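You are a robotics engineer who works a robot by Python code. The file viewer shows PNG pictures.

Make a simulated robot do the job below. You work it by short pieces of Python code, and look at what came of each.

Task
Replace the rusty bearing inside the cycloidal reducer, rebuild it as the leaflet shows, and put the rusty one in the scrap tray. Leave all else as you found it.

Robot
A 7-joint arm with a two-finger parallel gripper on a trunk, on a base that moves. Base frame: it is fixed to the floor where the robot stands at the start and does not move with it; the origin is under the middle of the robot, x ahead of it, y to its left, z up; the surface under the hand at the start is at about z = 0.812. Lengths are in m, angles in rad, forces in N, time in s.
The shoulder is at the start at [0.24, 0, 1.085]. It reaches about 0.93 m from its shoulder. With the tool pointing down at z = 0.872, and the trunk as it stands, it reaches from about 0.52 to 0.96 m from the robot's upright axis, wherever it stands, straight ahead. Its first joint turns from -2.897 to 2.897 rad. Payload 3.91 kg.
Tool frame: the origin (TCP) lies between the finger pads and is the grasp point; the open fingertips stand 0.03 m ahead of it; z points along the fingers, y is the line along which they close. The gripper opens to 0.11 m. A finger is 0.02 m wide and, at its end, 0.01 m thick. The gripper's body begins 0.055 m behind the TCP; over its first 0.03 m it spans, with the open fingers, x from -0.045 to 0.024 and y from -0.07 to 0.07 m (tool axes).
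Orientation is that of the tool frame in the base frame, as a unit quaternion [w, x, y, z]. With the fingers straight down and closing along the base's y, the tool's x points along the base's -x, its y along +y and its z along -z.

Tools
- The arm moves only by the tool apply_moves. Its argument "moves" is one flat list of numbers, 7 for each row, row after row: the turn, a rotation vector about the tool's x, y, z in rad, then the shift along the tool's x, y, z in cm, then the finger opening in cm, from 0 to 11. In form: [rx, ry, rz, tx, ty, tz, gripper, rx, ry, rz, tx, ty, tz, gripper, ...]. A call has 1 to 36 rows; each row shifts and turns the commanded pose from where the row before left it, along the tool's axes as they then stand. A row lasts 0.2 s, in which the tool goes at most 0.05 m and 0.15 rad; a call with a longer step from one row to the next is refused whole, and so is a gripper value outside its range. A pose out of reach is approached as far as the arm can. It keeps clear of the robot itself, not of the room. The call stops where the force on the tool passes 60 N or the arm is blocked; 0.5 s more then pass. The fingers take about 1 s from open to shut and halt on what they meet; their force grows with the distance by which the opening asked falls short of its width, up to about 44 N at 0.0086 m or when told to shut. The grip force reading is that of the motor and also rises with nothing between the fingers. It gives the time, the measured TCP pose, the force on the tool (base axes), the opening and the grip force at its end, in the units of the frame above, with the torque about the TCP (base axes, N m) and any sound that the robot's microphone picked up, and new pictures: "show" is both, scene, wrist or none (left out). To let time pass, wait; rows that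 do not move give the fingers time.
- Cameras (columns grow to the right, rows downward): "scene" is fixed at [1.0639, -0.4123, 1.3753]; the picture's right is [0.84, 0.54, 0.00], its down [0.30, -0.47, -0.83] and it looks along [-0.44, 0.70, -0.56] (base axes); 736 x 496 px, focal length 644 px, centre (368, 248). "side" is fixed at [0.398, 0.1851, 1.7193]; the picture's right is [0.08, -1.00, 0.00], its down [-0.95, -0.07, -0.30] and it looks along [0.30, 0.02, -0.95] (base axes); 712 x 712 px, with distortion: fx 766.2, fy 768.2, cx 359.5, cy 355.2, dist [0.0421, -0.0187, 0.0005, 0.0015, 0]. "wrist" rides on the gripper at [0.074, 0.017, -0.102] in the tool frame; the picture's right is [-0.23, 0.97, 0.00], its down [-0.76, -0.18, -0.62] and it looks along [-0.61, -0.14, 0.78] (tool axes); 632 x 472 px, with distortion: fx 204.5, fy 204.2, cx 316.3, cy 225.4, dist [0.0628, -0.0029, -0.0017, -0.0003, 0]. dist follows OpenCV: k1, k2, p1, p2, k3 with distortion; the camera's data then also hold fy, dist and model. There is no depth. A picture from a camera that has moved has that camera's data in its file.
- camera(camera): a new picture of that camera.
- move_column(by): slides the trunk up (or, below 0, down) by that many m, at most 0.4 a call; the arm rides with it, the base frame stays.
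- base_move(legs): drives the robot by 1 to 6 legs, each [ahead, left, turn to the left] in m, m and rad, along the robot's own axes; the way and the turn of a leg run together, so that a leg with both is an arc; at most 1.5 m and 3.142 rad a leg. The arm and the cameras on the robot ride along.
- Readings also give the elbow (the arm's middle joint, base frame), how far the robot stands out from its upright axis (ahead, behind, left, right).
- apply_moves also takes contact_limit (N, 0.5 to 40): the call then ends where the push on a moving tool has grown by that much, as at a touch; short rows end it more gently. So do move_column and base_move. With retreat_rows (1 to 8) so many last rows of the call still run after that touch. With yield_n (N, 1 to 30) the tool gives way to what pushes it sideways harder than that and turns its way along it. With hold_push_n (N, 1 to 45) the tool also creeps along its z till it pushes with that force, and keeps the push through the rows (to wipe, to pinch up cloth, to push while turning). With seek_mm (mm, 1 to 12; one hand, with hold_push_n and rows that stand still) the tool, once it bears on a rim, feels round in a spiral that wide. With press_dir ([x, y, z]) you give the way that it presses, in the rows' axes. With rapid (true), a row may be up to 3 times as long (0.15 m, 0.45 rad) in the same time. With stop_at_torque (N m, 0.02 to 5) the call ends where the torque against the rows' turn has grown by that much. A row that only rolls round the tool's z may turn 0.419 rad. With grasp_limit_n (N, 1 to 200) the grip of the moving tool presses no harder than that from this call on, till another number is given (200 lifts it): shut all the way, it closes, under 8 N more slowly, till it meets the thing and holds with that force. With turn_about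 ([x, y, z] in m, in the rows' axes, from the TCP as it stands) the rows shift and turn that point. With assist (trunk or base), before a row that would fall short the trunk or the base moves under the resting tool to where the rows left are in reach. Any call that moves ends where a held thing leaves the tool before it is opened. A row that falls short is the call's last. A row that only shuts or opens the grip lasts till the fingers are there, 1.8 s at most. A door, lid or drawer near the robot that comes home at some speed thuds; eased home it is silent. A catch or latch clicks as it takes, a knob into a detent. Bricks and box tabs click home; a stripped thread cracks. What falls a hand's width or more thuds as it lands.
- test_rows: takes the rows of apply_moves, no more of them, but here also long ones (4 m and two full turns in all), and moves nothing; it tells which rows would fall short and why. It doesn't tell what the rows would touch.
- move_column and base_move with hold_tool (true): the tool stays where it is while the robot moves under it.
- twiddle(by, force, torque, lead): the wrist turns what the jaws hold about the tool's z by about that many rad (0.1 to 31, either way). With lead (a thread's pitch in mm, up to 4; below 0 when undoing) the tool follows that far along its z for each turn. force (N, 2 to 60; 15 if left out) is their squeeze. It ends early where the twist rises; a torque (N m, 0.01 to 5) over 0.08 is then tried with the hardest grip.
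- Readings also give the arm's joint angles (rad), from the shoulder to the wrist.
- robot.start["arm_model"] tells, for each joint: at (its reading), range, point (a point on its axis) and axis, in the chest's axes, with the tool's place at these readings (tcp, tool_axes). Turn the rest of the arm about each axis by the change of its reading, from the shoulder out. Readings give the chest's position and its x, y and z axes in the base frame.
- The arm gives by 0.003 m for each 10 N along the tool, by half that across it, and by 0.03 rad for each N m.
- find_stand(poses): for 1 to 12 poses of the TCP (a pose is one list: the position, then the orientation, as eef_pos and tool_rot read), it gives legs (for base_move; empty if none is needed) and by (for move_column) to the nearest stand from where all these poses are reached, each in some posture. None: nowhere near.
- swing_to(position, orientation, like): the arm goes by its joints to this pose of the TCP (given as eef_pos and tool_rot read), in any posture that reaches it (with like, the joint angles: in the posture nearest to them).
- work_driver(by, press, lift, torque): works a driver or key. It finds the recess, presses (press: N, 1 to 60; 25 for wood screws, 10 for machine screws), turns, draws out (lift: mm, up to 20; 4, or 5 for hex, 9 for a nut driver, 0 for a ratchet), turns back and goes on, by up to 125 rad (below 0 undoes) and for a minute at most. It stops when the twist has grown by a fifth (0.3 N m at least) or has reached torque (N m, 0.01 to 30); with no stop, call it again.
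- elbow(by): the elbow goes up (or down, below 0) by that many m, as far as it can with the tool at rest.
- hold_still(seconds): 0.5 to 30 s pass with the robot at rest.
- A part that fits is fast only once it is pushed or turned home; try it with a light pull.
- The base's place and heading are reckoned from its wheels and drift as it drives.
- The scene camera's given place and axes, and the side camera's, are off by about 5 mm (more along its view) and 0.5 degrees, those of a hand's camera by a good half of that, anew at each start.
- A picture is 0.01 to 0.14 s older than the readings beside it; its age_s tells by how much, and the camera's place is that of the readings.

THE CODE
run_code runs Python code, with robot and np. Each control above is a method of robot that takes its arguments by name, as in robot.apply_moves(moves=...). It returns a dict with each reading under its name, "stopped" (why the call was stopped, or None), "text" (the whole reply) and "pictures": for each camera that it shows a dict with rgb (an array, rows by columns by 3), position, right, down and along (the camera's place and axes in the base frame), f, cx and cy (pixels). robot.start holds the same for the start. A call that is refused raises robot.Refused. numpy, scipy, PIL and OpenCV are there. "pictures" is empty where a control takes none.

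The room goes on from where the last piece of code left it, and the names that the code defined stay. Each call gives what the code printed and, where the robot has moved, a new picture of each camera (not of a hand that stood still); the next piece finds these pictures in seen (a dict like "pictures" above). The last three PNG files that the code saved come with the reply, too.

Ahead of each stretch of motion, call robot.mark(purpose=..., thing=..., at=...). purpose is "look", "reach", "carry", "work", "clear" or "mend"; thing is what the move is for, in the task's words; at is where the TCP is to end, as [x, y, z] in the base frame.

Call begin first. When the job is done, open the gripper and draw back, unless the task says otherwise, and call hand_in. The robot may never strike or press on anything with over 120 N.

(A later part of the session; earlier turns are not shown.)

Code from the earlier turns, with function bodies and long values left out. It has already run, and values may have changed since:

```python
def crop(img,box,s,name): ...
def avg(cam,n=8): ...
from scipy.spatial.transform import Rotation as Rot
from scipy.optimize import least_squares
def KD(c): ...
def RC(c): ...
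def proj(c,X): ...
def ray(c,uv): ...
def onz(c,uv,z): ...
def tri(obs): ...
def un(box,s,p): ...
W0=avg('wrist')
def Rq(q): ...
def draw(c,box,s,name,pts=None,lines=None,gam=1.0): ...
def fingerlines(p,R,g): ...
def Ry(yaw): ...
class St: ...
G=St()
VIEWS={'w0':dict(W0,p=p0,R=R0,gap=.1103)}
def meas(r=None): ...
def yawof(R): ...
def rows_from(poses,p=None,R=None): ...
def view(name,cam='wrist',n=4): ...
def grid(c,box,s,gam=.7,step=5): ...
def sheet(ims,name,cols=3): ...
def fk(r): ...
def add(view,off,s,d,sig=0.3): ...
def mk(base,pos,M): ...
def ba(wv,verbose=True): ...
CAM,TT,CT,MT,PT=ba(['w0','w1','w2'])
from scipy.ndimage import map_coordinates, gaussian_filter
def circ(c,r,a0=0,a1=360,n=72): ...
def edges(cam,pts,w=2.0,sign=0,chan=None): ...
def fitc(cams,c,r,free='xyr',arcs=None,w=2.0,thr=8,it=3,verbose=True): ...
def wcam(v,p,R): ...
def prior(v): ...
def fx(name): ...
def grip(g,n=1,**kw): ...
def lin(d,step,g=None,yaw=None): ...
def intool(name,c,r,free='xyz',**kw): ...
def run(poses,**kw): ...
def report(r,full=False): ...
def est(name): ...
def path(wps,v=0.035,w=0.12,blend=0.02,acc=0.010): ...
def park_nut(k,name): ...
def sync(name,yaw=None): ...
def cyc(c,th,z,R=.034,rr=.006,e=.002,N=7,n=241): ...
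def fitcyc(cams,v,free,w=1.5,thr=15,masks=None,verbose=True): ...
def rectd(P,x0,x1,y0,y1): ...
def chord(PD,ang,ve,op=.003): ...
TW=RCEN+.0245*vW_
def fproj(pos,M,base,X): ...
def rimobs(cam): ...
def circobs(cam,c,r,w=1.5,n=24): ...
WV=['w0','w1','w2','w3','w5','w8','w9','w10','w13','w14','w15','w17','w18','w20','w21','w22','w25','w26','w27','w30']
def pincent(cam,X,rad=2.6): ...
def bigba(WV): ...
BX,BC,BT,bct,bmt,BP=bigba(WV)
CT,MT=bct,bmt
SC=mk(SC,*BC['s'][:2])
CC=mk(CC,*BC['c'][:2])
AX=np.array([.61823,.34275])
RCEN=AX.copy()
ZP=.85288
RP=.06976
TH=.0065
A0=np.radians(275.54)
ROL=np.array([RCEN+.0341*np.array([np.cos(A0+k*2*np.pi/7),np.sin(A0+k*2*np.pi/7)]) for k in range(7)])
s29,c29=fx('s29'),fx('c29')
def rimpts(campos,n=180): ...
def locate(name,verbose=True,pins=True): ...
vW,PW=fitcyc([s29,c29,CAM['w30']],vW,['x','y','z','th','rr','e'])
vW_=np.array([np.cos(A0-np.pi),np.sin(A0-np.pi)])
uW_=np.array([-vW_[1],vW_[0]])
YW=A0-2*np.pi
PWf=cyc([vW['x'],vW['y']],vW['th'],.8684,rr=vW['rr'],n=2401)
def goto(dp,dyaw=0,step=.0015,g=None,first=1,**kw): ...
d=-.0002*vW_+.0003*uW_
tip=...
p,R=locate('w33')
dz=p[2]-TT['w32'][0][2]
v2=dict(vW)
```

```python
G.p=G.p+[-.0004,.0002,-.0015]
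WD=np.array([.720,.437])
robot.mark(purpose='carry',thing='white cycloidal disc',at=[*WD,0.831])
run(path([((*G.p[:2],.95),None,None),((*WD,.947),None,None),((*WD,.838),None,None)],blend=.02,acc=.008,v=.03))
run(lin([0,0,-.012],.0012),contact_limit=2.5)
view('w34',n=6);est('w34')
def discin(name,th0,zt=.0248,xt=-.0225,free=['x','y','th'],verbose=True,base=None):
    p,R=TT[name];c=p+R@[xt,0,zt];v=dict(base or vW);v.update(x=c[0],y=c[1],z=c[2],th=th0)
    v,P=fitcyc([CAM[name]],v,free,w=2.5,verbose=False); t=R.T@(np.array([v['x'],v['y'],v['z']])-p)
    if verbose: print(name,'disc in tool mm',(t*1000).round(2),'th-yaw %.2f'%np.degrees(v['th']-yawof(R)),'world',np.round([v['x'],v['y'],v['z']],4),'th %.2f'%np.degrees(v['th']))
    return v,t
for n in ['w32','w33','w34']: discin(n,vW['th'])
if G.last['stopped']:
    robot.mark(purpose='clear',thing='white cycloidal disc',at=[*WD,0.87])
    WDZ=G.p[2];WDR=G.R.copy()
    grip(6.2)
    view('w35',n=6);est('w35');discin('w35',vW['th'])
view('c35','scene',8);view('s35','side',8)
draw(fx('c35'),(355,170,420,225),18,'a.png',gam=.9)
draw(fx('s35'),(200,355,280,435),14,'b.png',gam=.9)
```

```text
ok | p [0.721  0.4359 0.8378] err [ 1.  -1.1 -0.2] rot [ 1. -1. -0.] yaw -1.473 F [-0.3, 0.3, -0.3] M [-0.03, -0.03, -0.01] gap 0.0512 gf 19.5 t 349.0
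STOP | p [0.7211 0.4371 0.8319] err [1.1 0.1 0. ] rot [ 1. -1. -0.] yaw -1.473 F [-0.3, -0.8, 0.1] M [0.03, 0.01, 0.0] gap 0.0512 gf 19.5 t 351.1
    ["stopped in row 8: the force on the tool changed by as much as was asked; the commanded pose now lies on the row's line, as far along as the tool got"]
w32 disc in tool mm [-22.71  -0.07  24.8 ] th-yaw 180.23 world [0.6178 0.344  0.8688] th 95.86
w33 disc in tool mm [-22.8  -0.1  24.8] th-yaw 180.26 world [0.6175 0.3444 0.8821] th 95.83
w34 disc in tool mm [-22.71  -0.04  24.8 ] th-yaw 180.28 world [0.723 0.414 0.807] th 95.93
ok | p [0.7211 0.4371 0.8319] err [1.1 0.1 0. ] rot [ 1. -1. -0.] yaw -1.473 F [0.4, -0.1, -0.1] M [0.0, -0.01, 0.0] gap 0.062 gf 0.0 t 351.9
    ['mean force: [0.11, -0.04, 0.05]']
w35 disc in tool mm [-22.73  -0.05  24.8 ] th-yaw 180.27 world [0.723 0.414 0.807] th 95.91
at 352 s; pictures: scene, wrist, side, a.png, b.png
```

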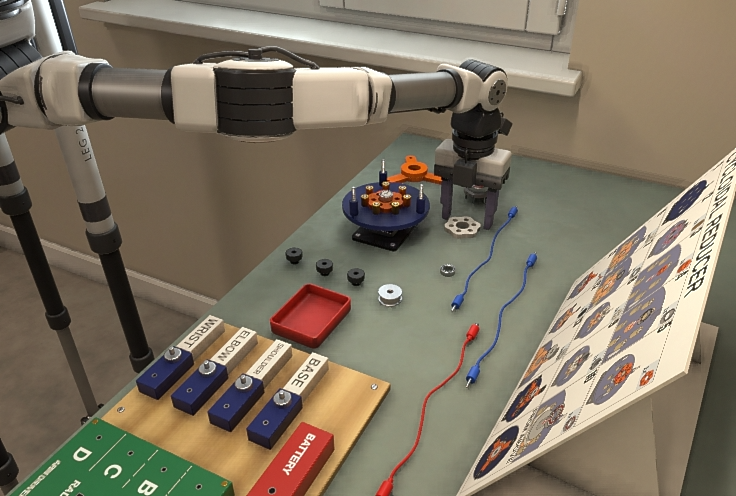

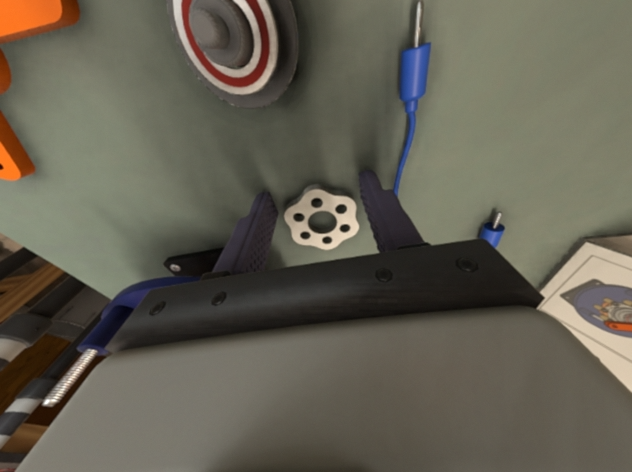

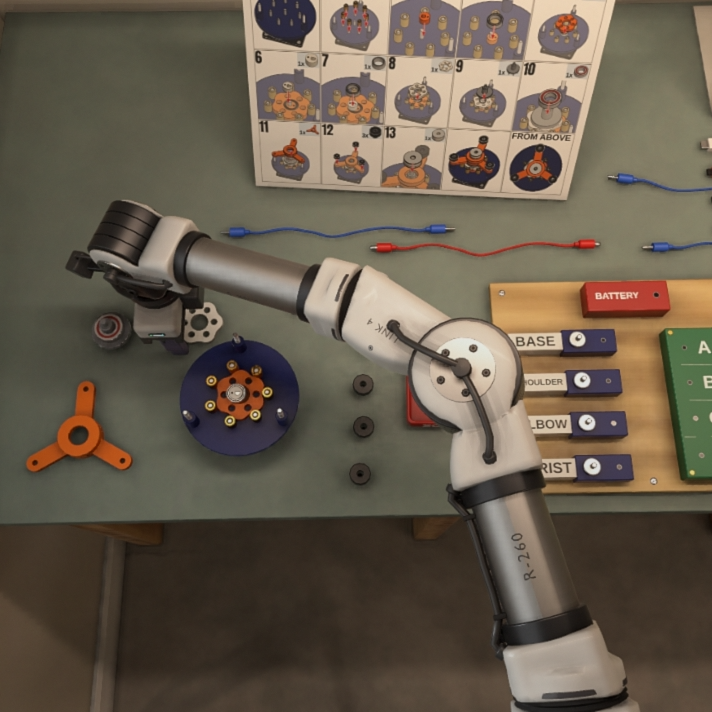

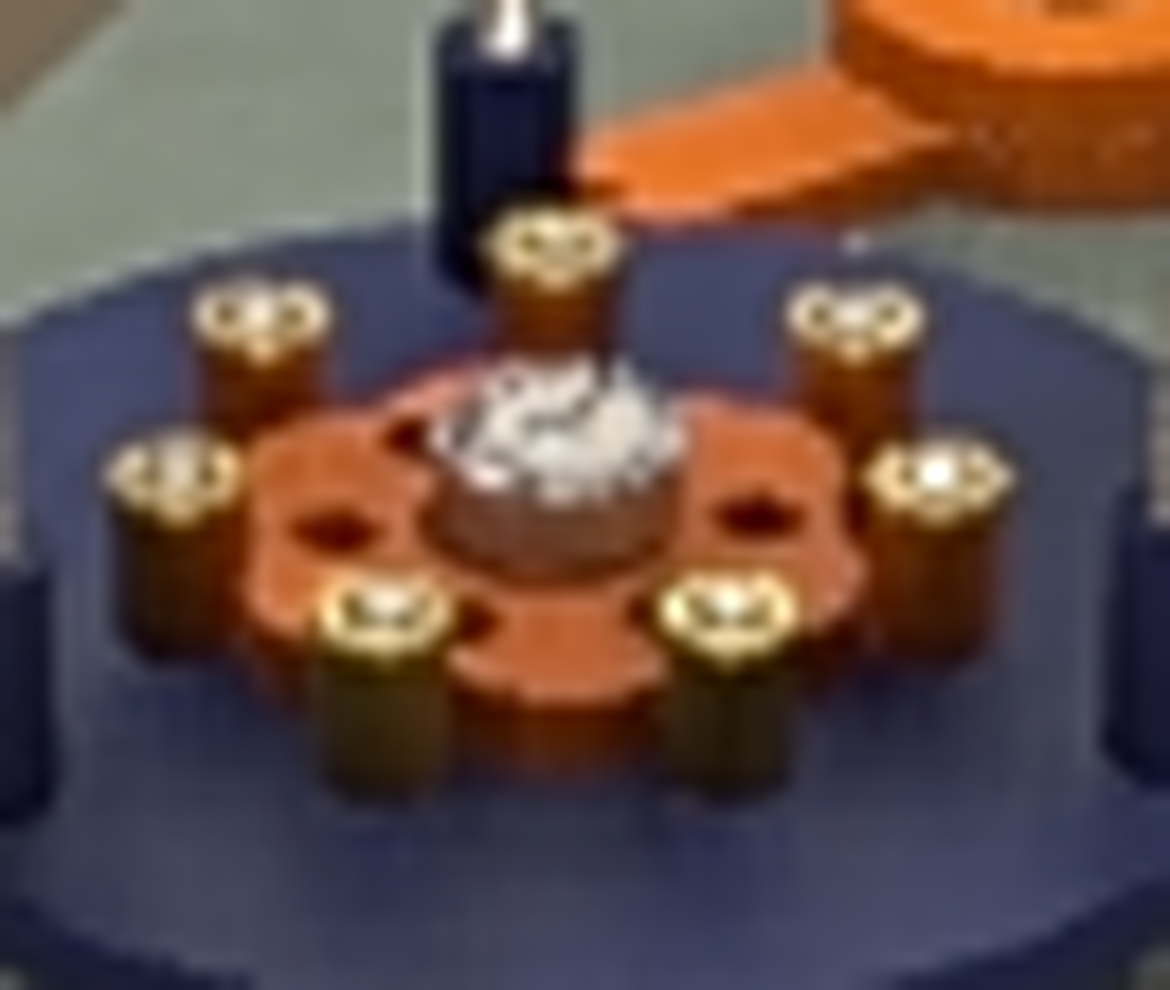

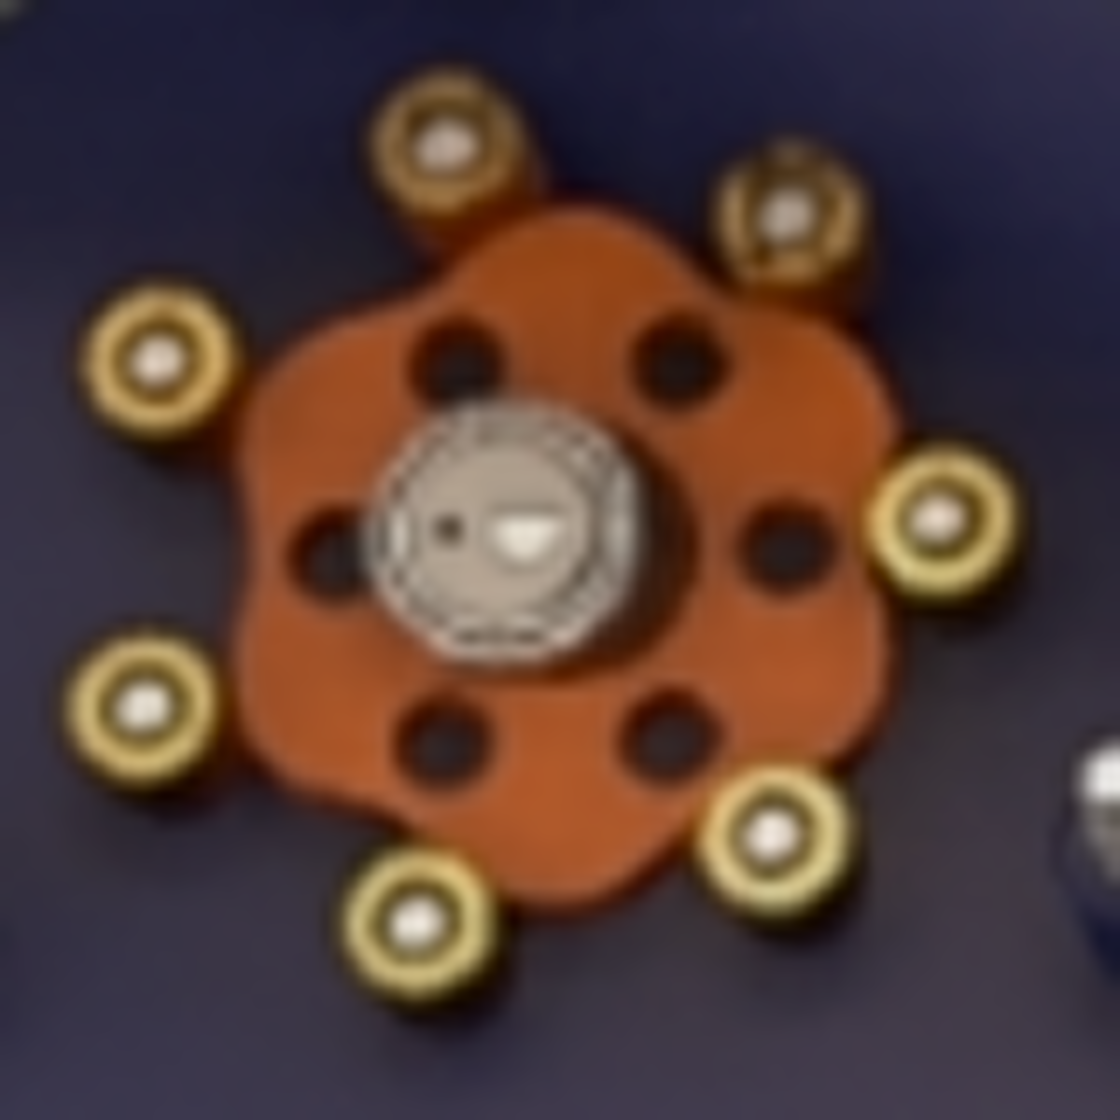

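```python
s35,c35=fx('s35'),fx('c35')
vO,PO=fitcyc([s35,c35],dict(x=AX[0]+.0002,y=AX[1]-.0018,z=.861,th=np.radians(65.6),rr=.0063,e=.002),['x','y','z','th'],thr=10)
HO2=[]
for k in range(6):
    a=vO['th']+np.pi/6+k*np.pi/3
    HO2.append(fitc([s35],[vO['x']+.0187*np.cos(a),vO['y']+.0187*np.sin(a),vO['z']],.00405,'xy',w=1.2,verbose=False)[0])
HO2=np.array(HO2);print(HO2.mean(0),np.degrees(np.arctan2(*(HO2-HO2.mean(0))[:,1::-1].T)))
cU,rU=fitc([s35],[.6181,.3448,.8688],.011,'xyr',w=1.2)
fitc([s35,c35],cU,rU,'xyz',w=1.2)
print('dot',onz(s35,un((200,355),14,(449,528)),.8688)-[*AX,0],'shaft',onz(s35,un((200,355),14,(524,538)),.8688)-[*AX,0])
cn,rn=fitc([SC],[.7557,.2946,.8065],.011,'xyr',w=1.2)
L=[PO,circ(cU,rU),circ([*(AX+.0018*vW_),.8688],.0075),circ([*AX,.8688],.003)]+[circ(h,.00405) for h in HO2]
draw(s35,(200,355,280,435),14,'a.png',lines=L,gam=.9)
draw(c35,(355,170,420,225),18,'b.png',lines=L,gam=.9)
```

```text
{'x': 0.61829, 'y': 0.34079, 'z': 0.86106, 'th': 65.33915, 'rr': 0.0063, 'e': 0.002} med 0.1 448
[0.6183 0.3408 0.8611] [  95.6081  155.6509 -144.337   -84.6627  -24.3577   35.3737]
circle [0.6177 0.3445 0.8688] r 0.01131 med px 0.11 n 71
circle [0.6176 0.3443 0.869 ] r 0.01131 med px 0.22 n 131
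dot [-0.0007  0.0062  0.8688] shaft [-0.0011 -0.0001  0.8688]
circle [0.7559 0.2941 0.8065] r 0.01107 med px 0.16 n 61
at 352 s; pictures: a.png, b.png
```

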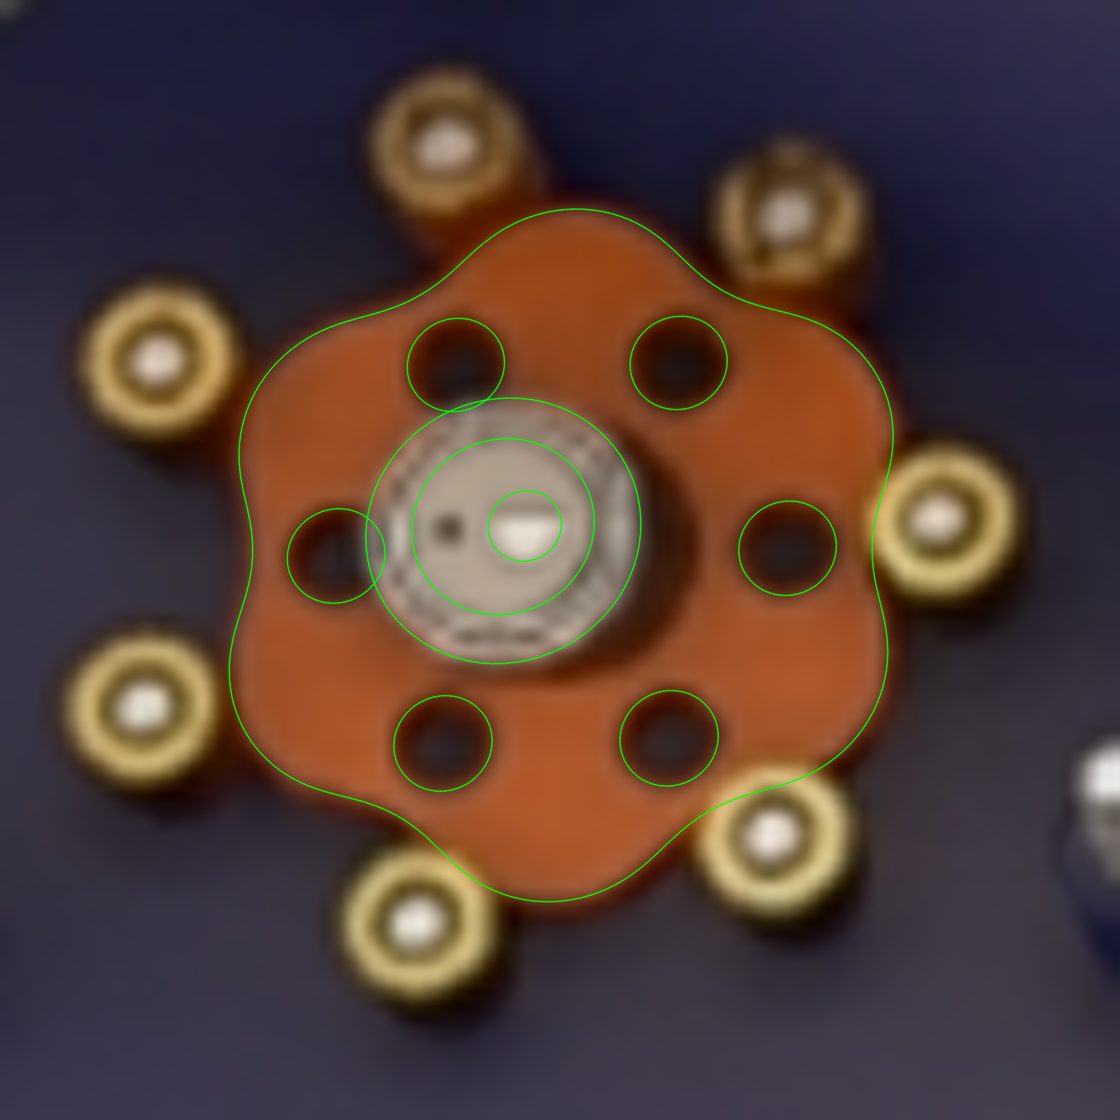

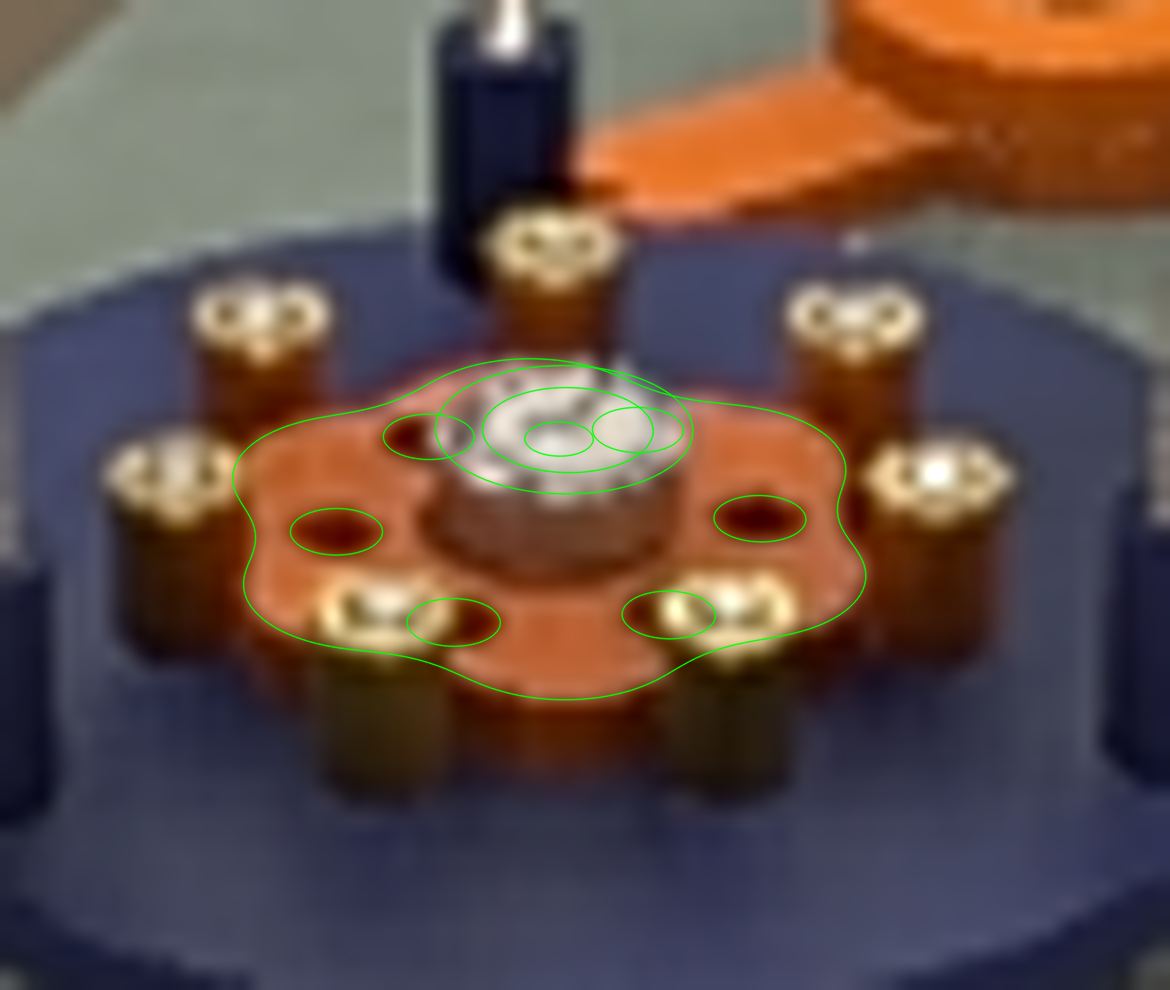

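```python
UB=np.array([.6177,.3445])
robot.mark(purpose='reach',thing='upper (good) bearing',at=[*UB,0.894])
run(path([((*WD,.90),None,None),((.70,.42,.948),None,2.8),((*UB,.948),None,None),((*UB,.906),None,None)],blend=.02,acc=.009,v=.03))
view('w36',n=6);p,R=locate('w36')
t=intool('w36',[*UB,.869],.0112,'xy',w=1.5)
L=[circ([*UB,.869],.0112),circ([*UB,.869],.0075)]+fingerlines(p,R,G.last['finger_gap'])
draw(CAM['w36'],(270,140,370,240),12,'a.png',lines=L,gam=.8)
```

```text
ok | p [0.6181 0.3435 0.906 ] err [ 0.4 -1.   0. ] rot [ 0.  0. -2.] yaw -1.475 F [0.9, -0.4, 0.5] M [-0.04, 0.03, 0.0] gap 0.0277 gf 0.1 t 354.9
w36 true p [0.6171 0.3434 0.9054] tip-AX mm [-1.11  0.58] corr [-0.5  0.7 -0.5  0.1  0.3 -0. ] vs cmd [-0.57 -1.14 -0.64] tilt [-0.2 -1.1] yaw -1.4736 n 136 3
circle [0.6177 0.3445 0.869 ] r 0.01120 med px 0.12 n 61
  in tool mm [ 1.11  0.69 36.36]
at 355 s; pictures: scene, wrist, side, a.png
```

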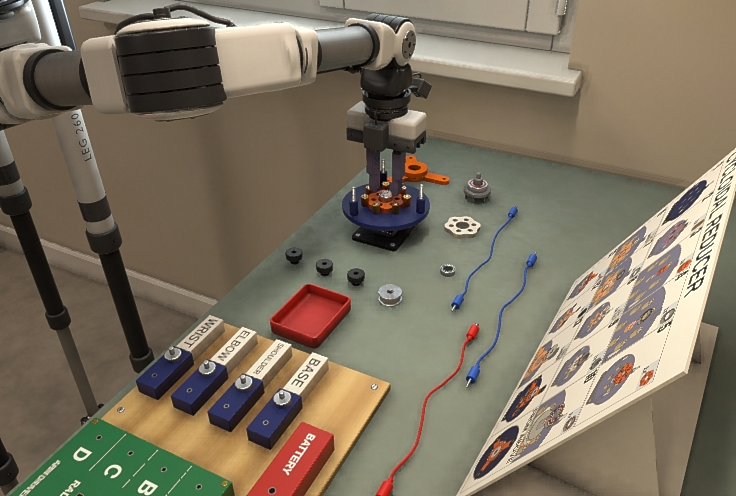

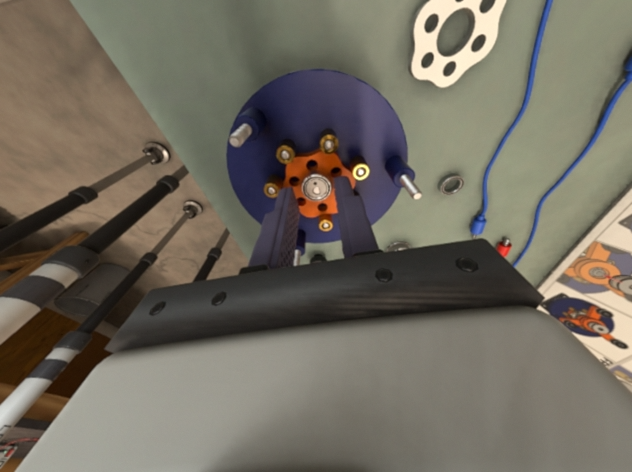

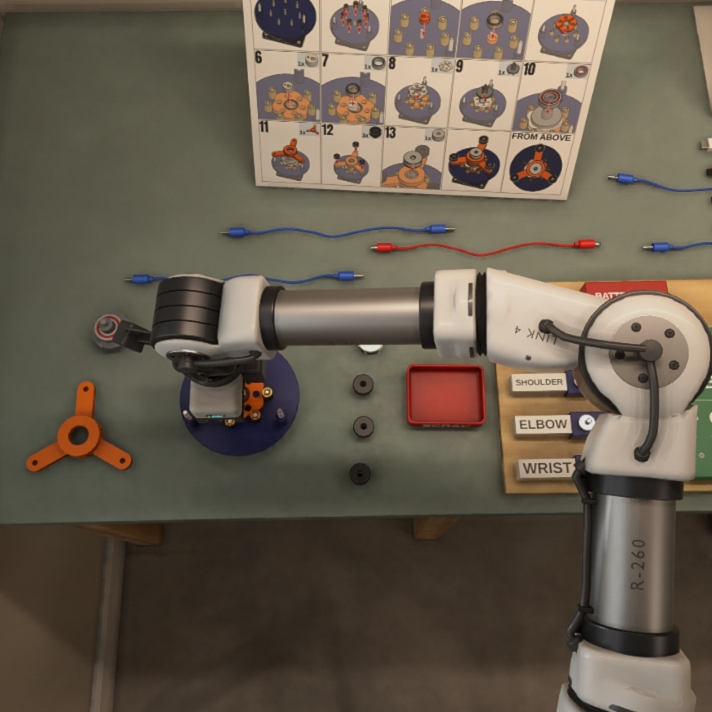

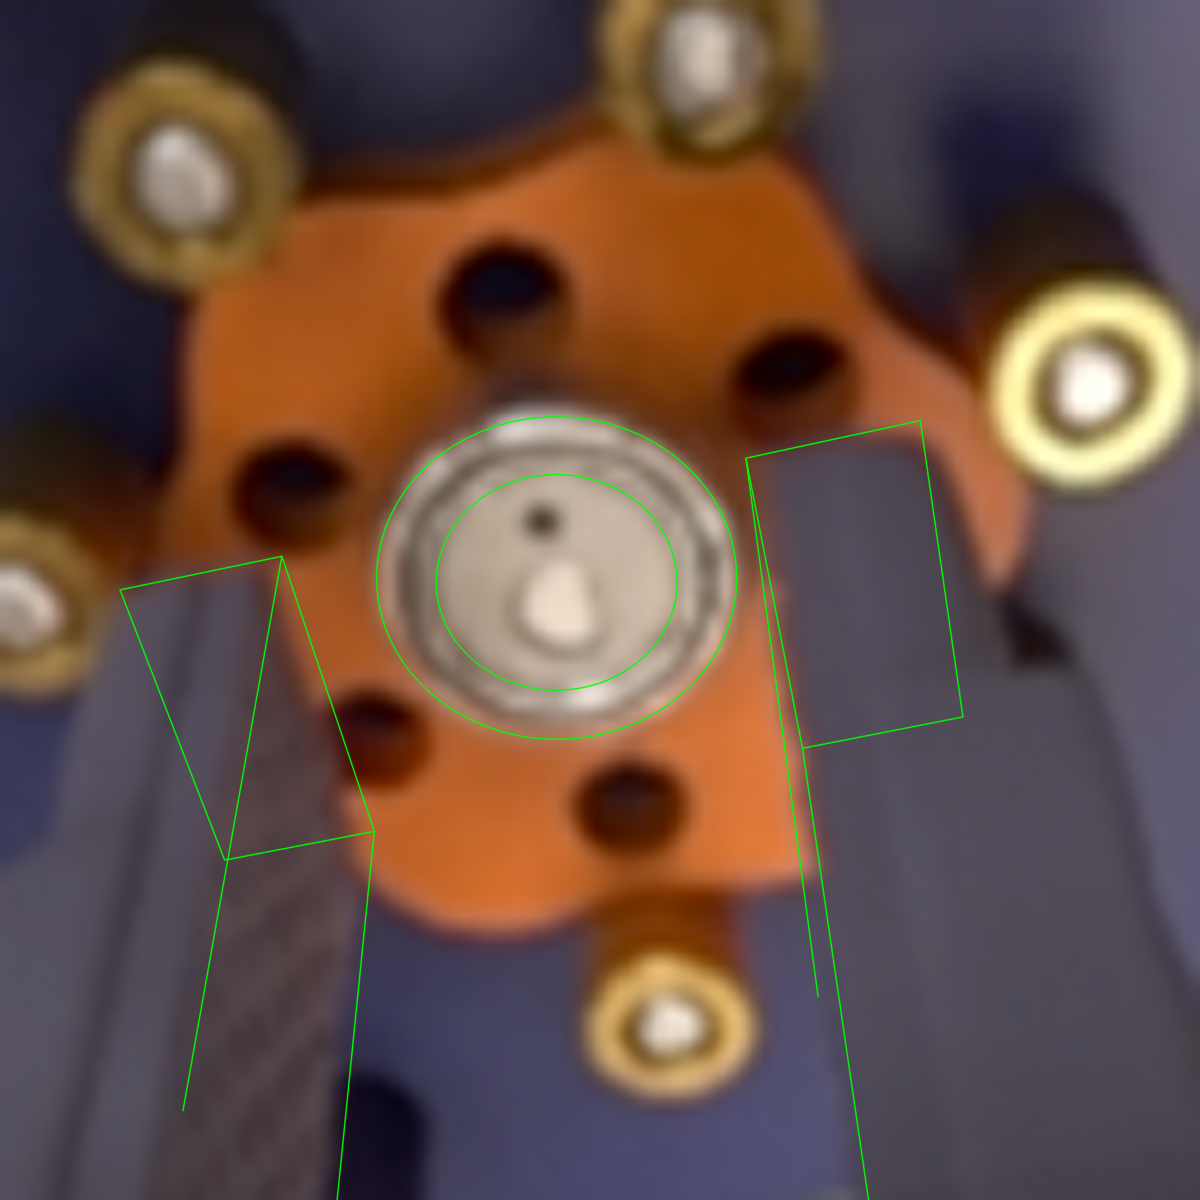

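```python
goto([.0007,.0009,-.0111],step=.002,contact_limit=3)
view('w37',n=6);p,R=locate('w37');intool('w37',[*UB,.869],.0112,'xy',w=1.5)
if not G.last['stopped']:
    robot.mark(purpose='work',thing='upper (good) bearing',at=[*UB,0.908])
    grip(0,grasp_limit_n=15)
    view('w38',n=6);p,R=locate('w38');intool('w38',[*UB,.869],.0112,'xy',w=1.5)
    goto([0,0,.014],step=.002,contact_limit=12)
    view('w39',n=6);p,R=locate('w39');intool('w39',p+R@[0,0,.025],.0112,'xy',w=1.5);view('c39','scene')
    sheet([draw(CAM[n],(280,160,360,240),10,None,gam=.8) for n in ['w38','w39']],'a.png',2)
    draw(fx('c39'),(350,160,425,225),14,'b.png',gam=.8)
```

```text
ok | p [0.6188 0.3443 0.8942] err [ 0.4 -1.1 -0.7] rot [ 0.  0. -2.] yaw -1.475 F [-0.5, 0.4, -0.4] M [0.03, 0.01, -0.01] gap 0.0277 gf 0.1 t 356.5
w37 true p [0.6183 0.3447 0.8949] tip-AX mm [0.02 1.85] corr [-0.3  0.1 -0.1 -0.8  0.2  0.2] vs cmd [-0.15 -0.73  0.01] tilt [-0.  -2.3] yaw -1.4727 n 134 2
circle [0.6176 0.3448 0.869 ] r 0.01120 med px 0.20 n 68
  in tool mm [ 0.25 -0.61 25.9 ]
ok | p [0.6187 0.3443 0.8942] err [ 0.3 -1.1 -0.7] rot [ 0.  0. -2.] yaw -1.475 F [0.1, -0.3, -0.3] M [0.01, -0.01, -0.01] gap 0.0218 gf 11.9 t 357.6
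    ['mean force: [0.01, -0.17, -0.07]']
w38 true p [0.6182 0.3447 0.8946] tip-AX mm [-0.04  1.91] corr [-0.3  0.2 -0.3 -0.7  0.   0.1] vs cmd [-0.21 -0.68 -0.26] tilt [ 0.1 -2.2] yaw -1.4728 n 136 2
circle [0.6181 0.3448 0.869 ] r 0.01120 med px 0.31 n 65
  in tool mm [ 0.12 -0.13 25.64]
ok | p [0.6185 0.3445 0.9083] err [ 0.1 -0.9 -0.6] rot [-3. -0. -2.] yaw -1.475 F [0.7, -0.5, -0.4] M [0.02, -0.01, 0.02] gap 0.0218 gf 12.3 t 359.3
w39 true p [0.6183 0.3445 0.9074] tip-AX mm [0.04 1.72] corr [ 0.2  0.2 -0.9  0.   0.4  0.5] vs cmd [-0.13 -0.86 -1.51] tilt [ 0.1 -2.3] yaw -1.4735 n 137 3
circle [0.6182 0.3449 0.8824] r 0.01120 med px 0.25 n 58
  in tool mm [ 0.37 -0.06 25.  ]
at 359 s; pictures: scene, wrist, side, a.png, b.png
```

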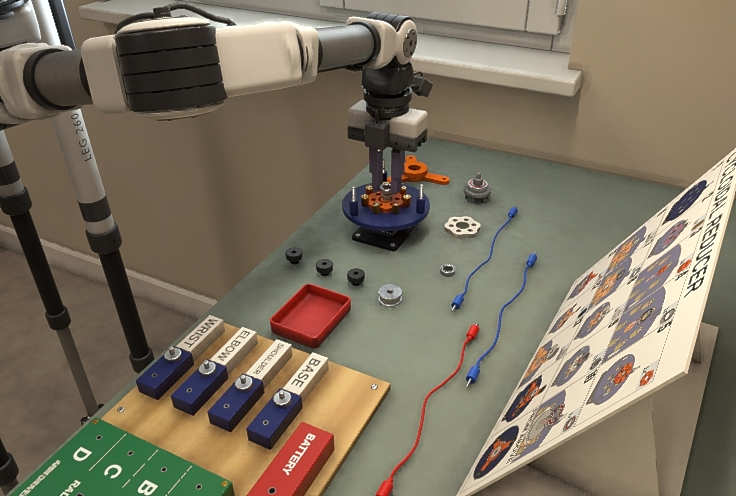

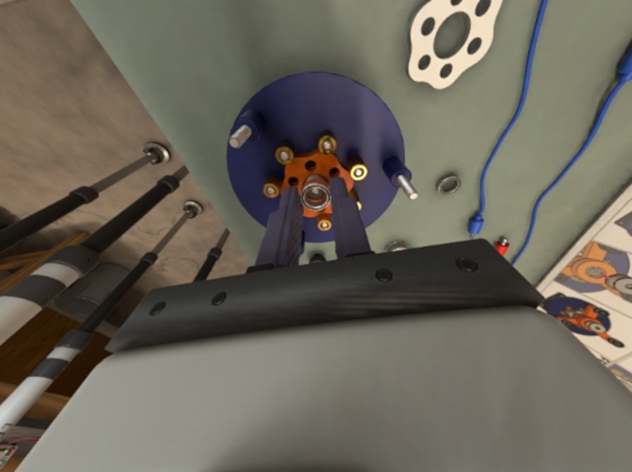

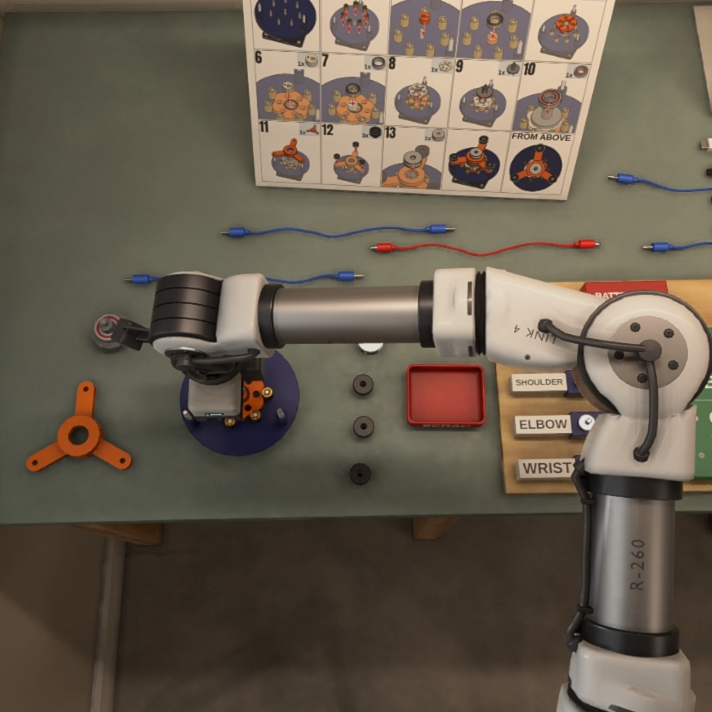

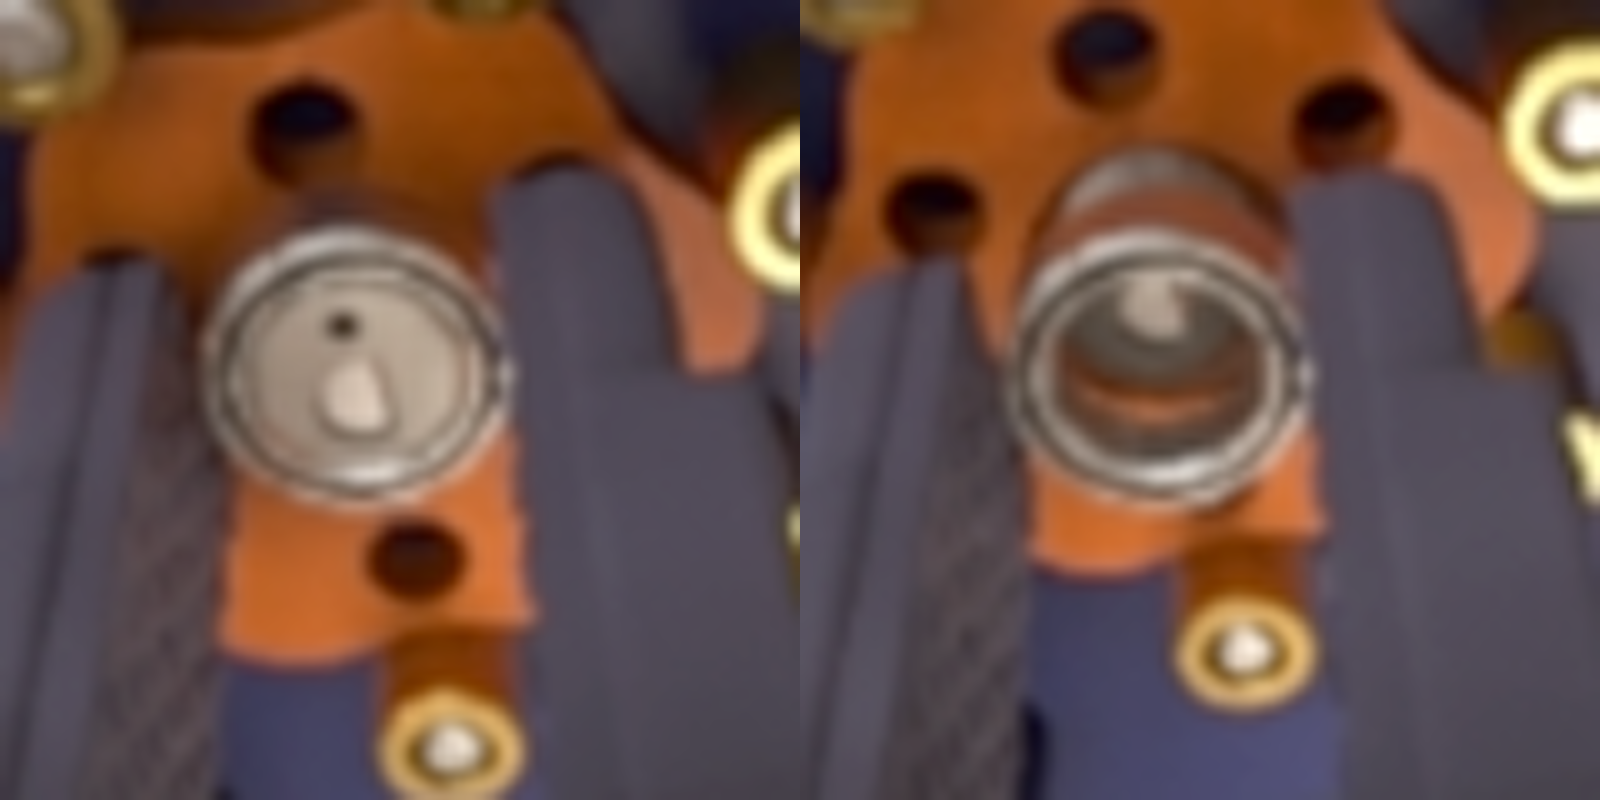

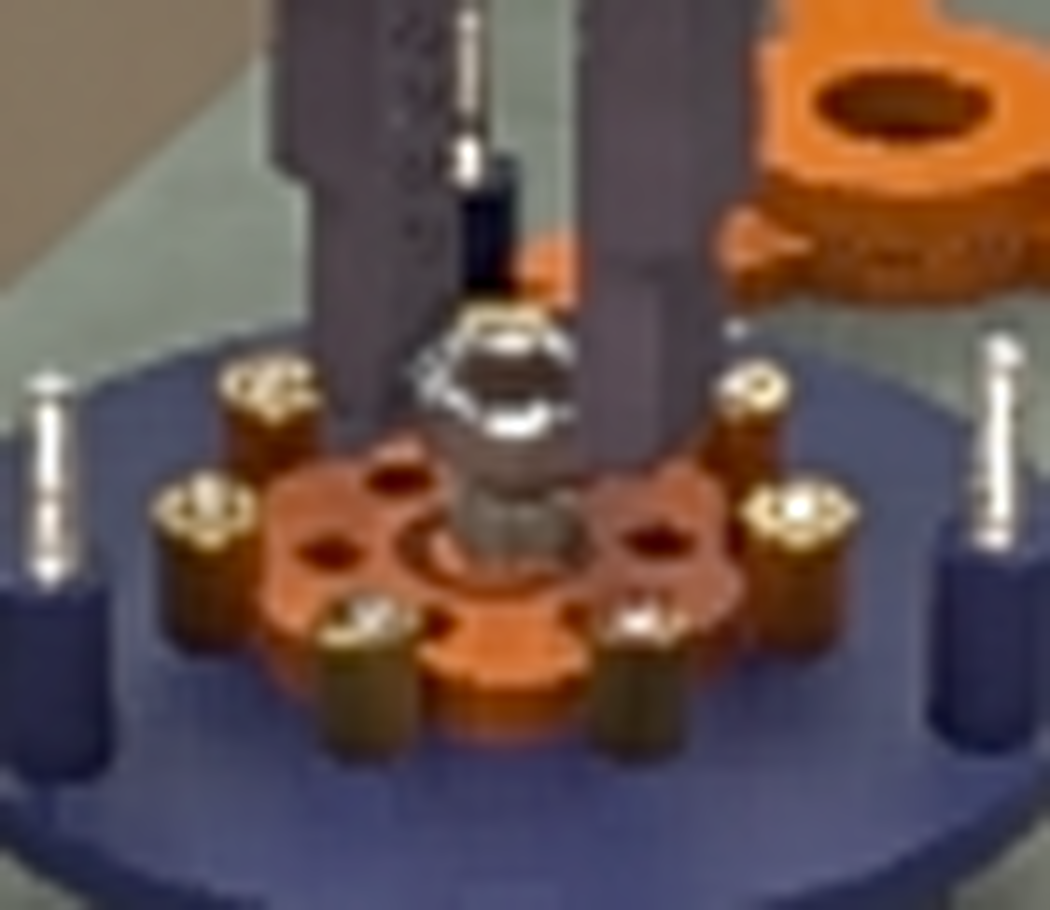

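```python
UBS=np.array([.712,.255])
def setdown(xy,z,purpose_thing,zc=.945,yaw=None,over=.012):
    robot.mark(purpose='carry',thing=purpose_thing,at=[*xy,z])
    run(path([((*G.p[:2],zc),None,None),((*xy,zc-.003),yaw,None),((*xy,z+.006),None,None)],blend=.02,acc=.009,v=.03))
    run(lin([0,0,-over],.0012),contact_limit=2.5)
    return bool(G.last['stopped'])
if setdown(UBS,.832,'upper (good) bearing'):
    UBZ=G.p[2]
    robot.mark(purpose='clear',thing='upper (good) bearing',at=[*UBS,0.87])
    grip(3.0)
    view('w40',n=6);p,R=est('w40');intool('w40',p+R@[0,0,.0256],.0112,'xy',w=1.5)
    view('s40','side',8);view('c40','scene',8)
    s40,c40=fx('s40'),fx('c40')
    CM=AX+.002*vW_
    L=[circ([*CM,.869],.0075),circ([*(AX-.002*vW_),.861],.0112),circ([*(AX-.002*vW_),.861],.0075)]
    draw(s40,(210,365,270,425),16,'a.png',gam=.8)
    draw(c40,(355,170,420,225),16,'b.png',lines=L,gam=.8)
```

```text
ok | p [0.7125 0.2549 0.8374] err [ 0.5 -0.1 -0.6] rot [-1.  1. -0.] yaw -1.473 F [-0.7, -0.4, 0.3] M [-0.02, 0.02, 0.0] gap 0.0218 gf 11.8 t 362.2
STOP | p [0.7115 0.255  0.8326] err [-0.5  0.   0. ] rot [ 0.  0. -2.] yaw -1.475 F [-0.1, 0.2, 0.7] M [-0.03, -0.01, -0.01] gap 0.0218 gf 12.1 t 364.1
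    ["stopped in row 7: the force on the tool changed by as much as was asked; the commanded pose now lies on the row's line, as far along as the tool got"]
ok | p [0.7115 0.255  0.8326] err [-0.5  0.   0. ] rot [ 0.  0. -2.] yaw -1.475 F [-0.2, 0.0, 0.3] M [-0.02, 0.04, -0.01] gap 0.0299 gf 0.1 t 364.8
    ['mean force: [-0.26, -0.05, -0.22]']
circle [0.7114 0.2544 0.8075] r 0.01120 med px 0.10 n 72
  in tool mm [-0.16 -0.02 25.6 ]
at 365 s; pictures: scene, wrist, side, a.png, b.png
```

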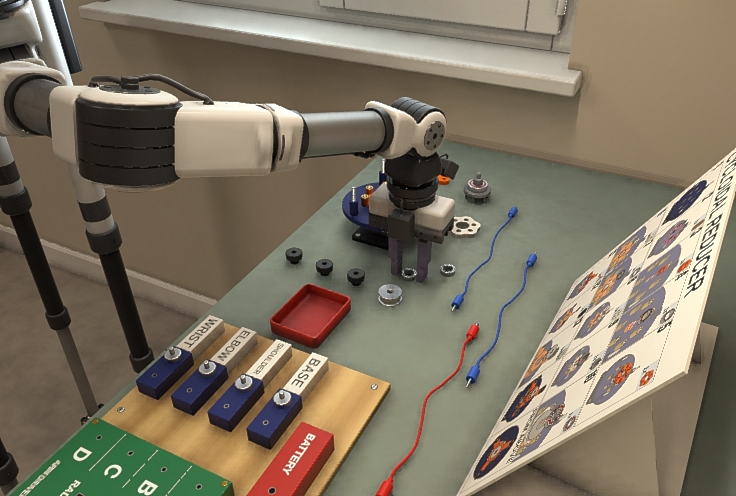

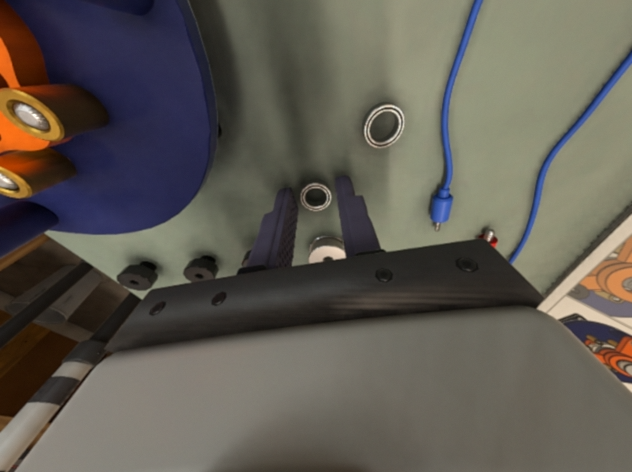

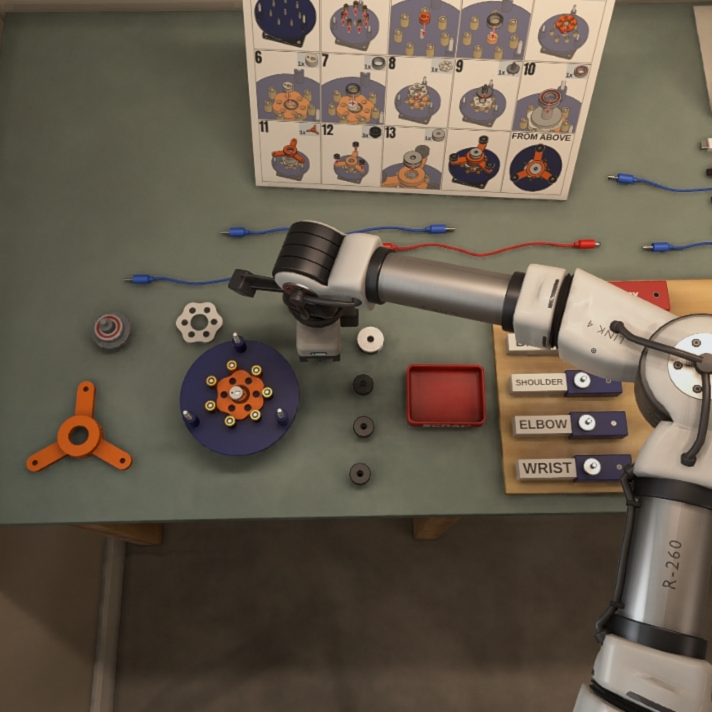

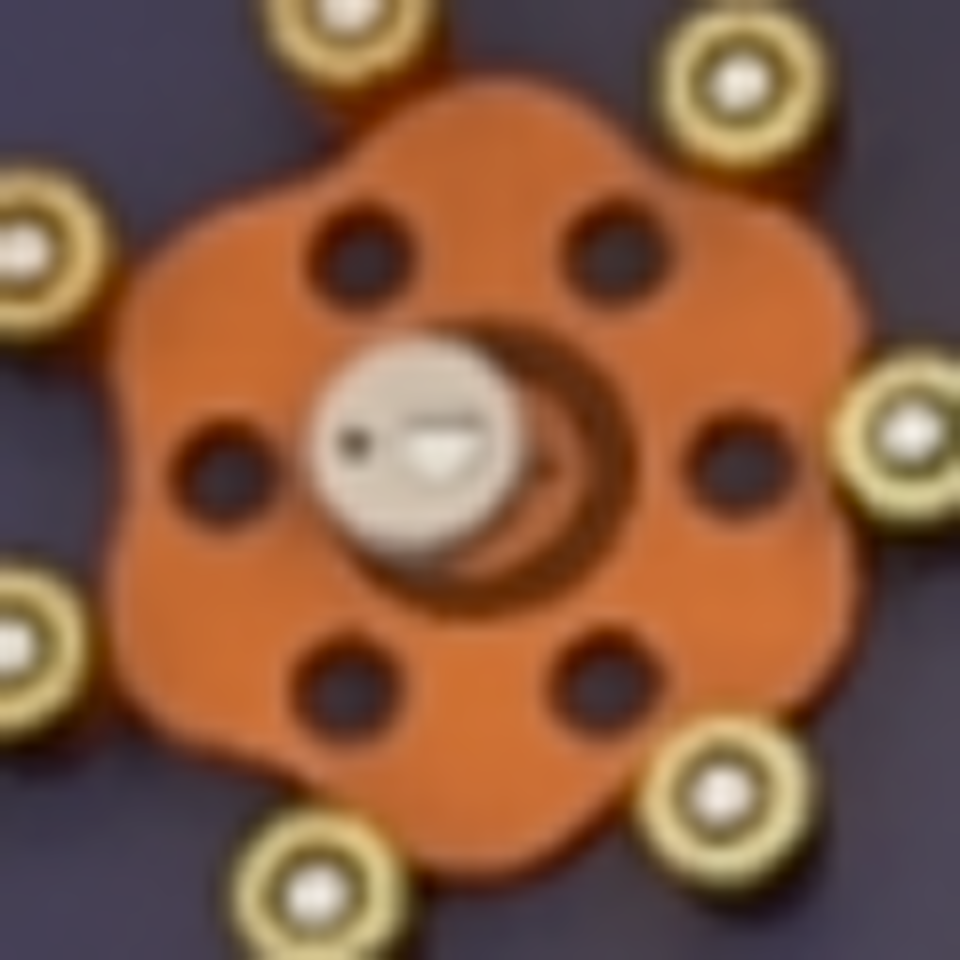

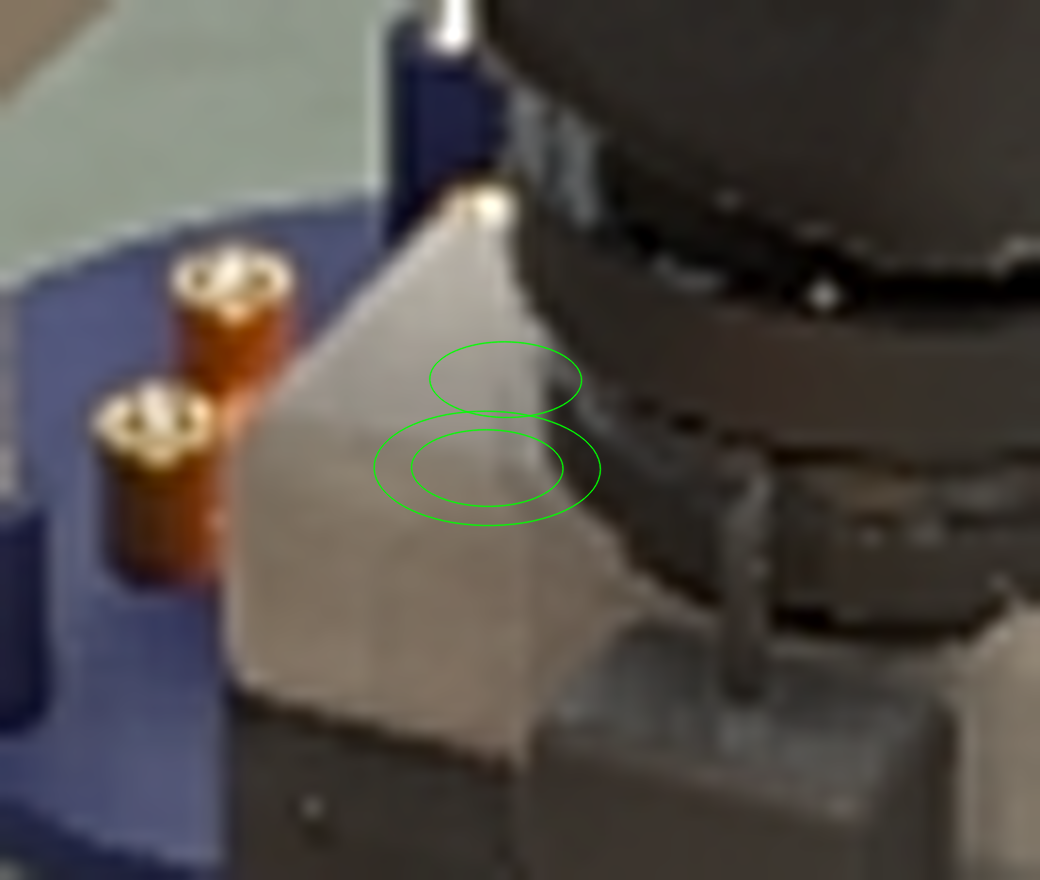

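```python
cC,rC=fitc([s40],[*CM,.869],.0077,'xyr',arcs=[[(-60,150)]],w=1.2)
cR,rR=fitc([s40],[*(AX-.002*vW_),.861],.0114,'xyr',arcs=[[(170,380)]],w=1.2)
print('dot',(onz(s40,un((210,365),16,(355,443)),.869)[:2]-cC[:2])*1000)
CM=np.array([.6180,.3446])
robot.mark(purpose='reach',thing='white eccentric cam',at=[*CM,0.894])
run(path([((*UBS,.90),None,None),((.70,.268,.945),None,2.4),((*(CM+[.0003,.0008]),.945),None,None),((*(CM+[.0003,.0008]),.906),None,None)],blend=.02,acc=.009,v=.03))
view('w41',n=6);p,R=locate('w41')
t=intool('w41',[*CM,.869],rC,'xyr',w=1.5,arcs=[[(150,400)]])
fitc([s40,CAM['w41']],[*CM,.869],rC,'xyzr',arcs=[[(-60,150)],[(150,400)]],w=1.2)
draw(CAM['w41'],(280,150,360,230),14,'a.png',lines=[circ([*CM,.869],rC),circ(cR,rR)],gam=.8)
```

```text
circle [0.618  0.3443 0.869 ] r 0.00758 med px 0.01 n 42
circle [0.6183 0.3409 0.861 ] r 0.01144 med px 0.01 n 40
dot [-0.4773  4.4135]
ok | p [0.6199 0.3436 0.9058] err [ 1.6 -1.8 -0.2] rot [-4. -4. -2.] yaw -1.475 F [0.6, 0.0, -0.6] M [-0.05, -0.01, -0.01] gap 0.0238 gf 0.0 t 367.7
w41 true p [0.6186 0.3449 0.9061] tip-AX mm [0.46 2.12] corr [-0.9  0.5  0.6 -0.3  0.4  0.2] vs cmd [ 0.26 -0.45  0.12] tilt [ 4.3 -2.5] yaw -1.4736 n 138 2
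circle [0.618  0.3447 0.869 ] r 0.00766 med px 0.10 n 50
  in tool mm [-0.1  -0.72 37.12]
circle [0.618  0.3444 0.8685] r 0.00767 med px 0.09 n 92
at 368 s; pictures: scene, wrist, side, a.png
```

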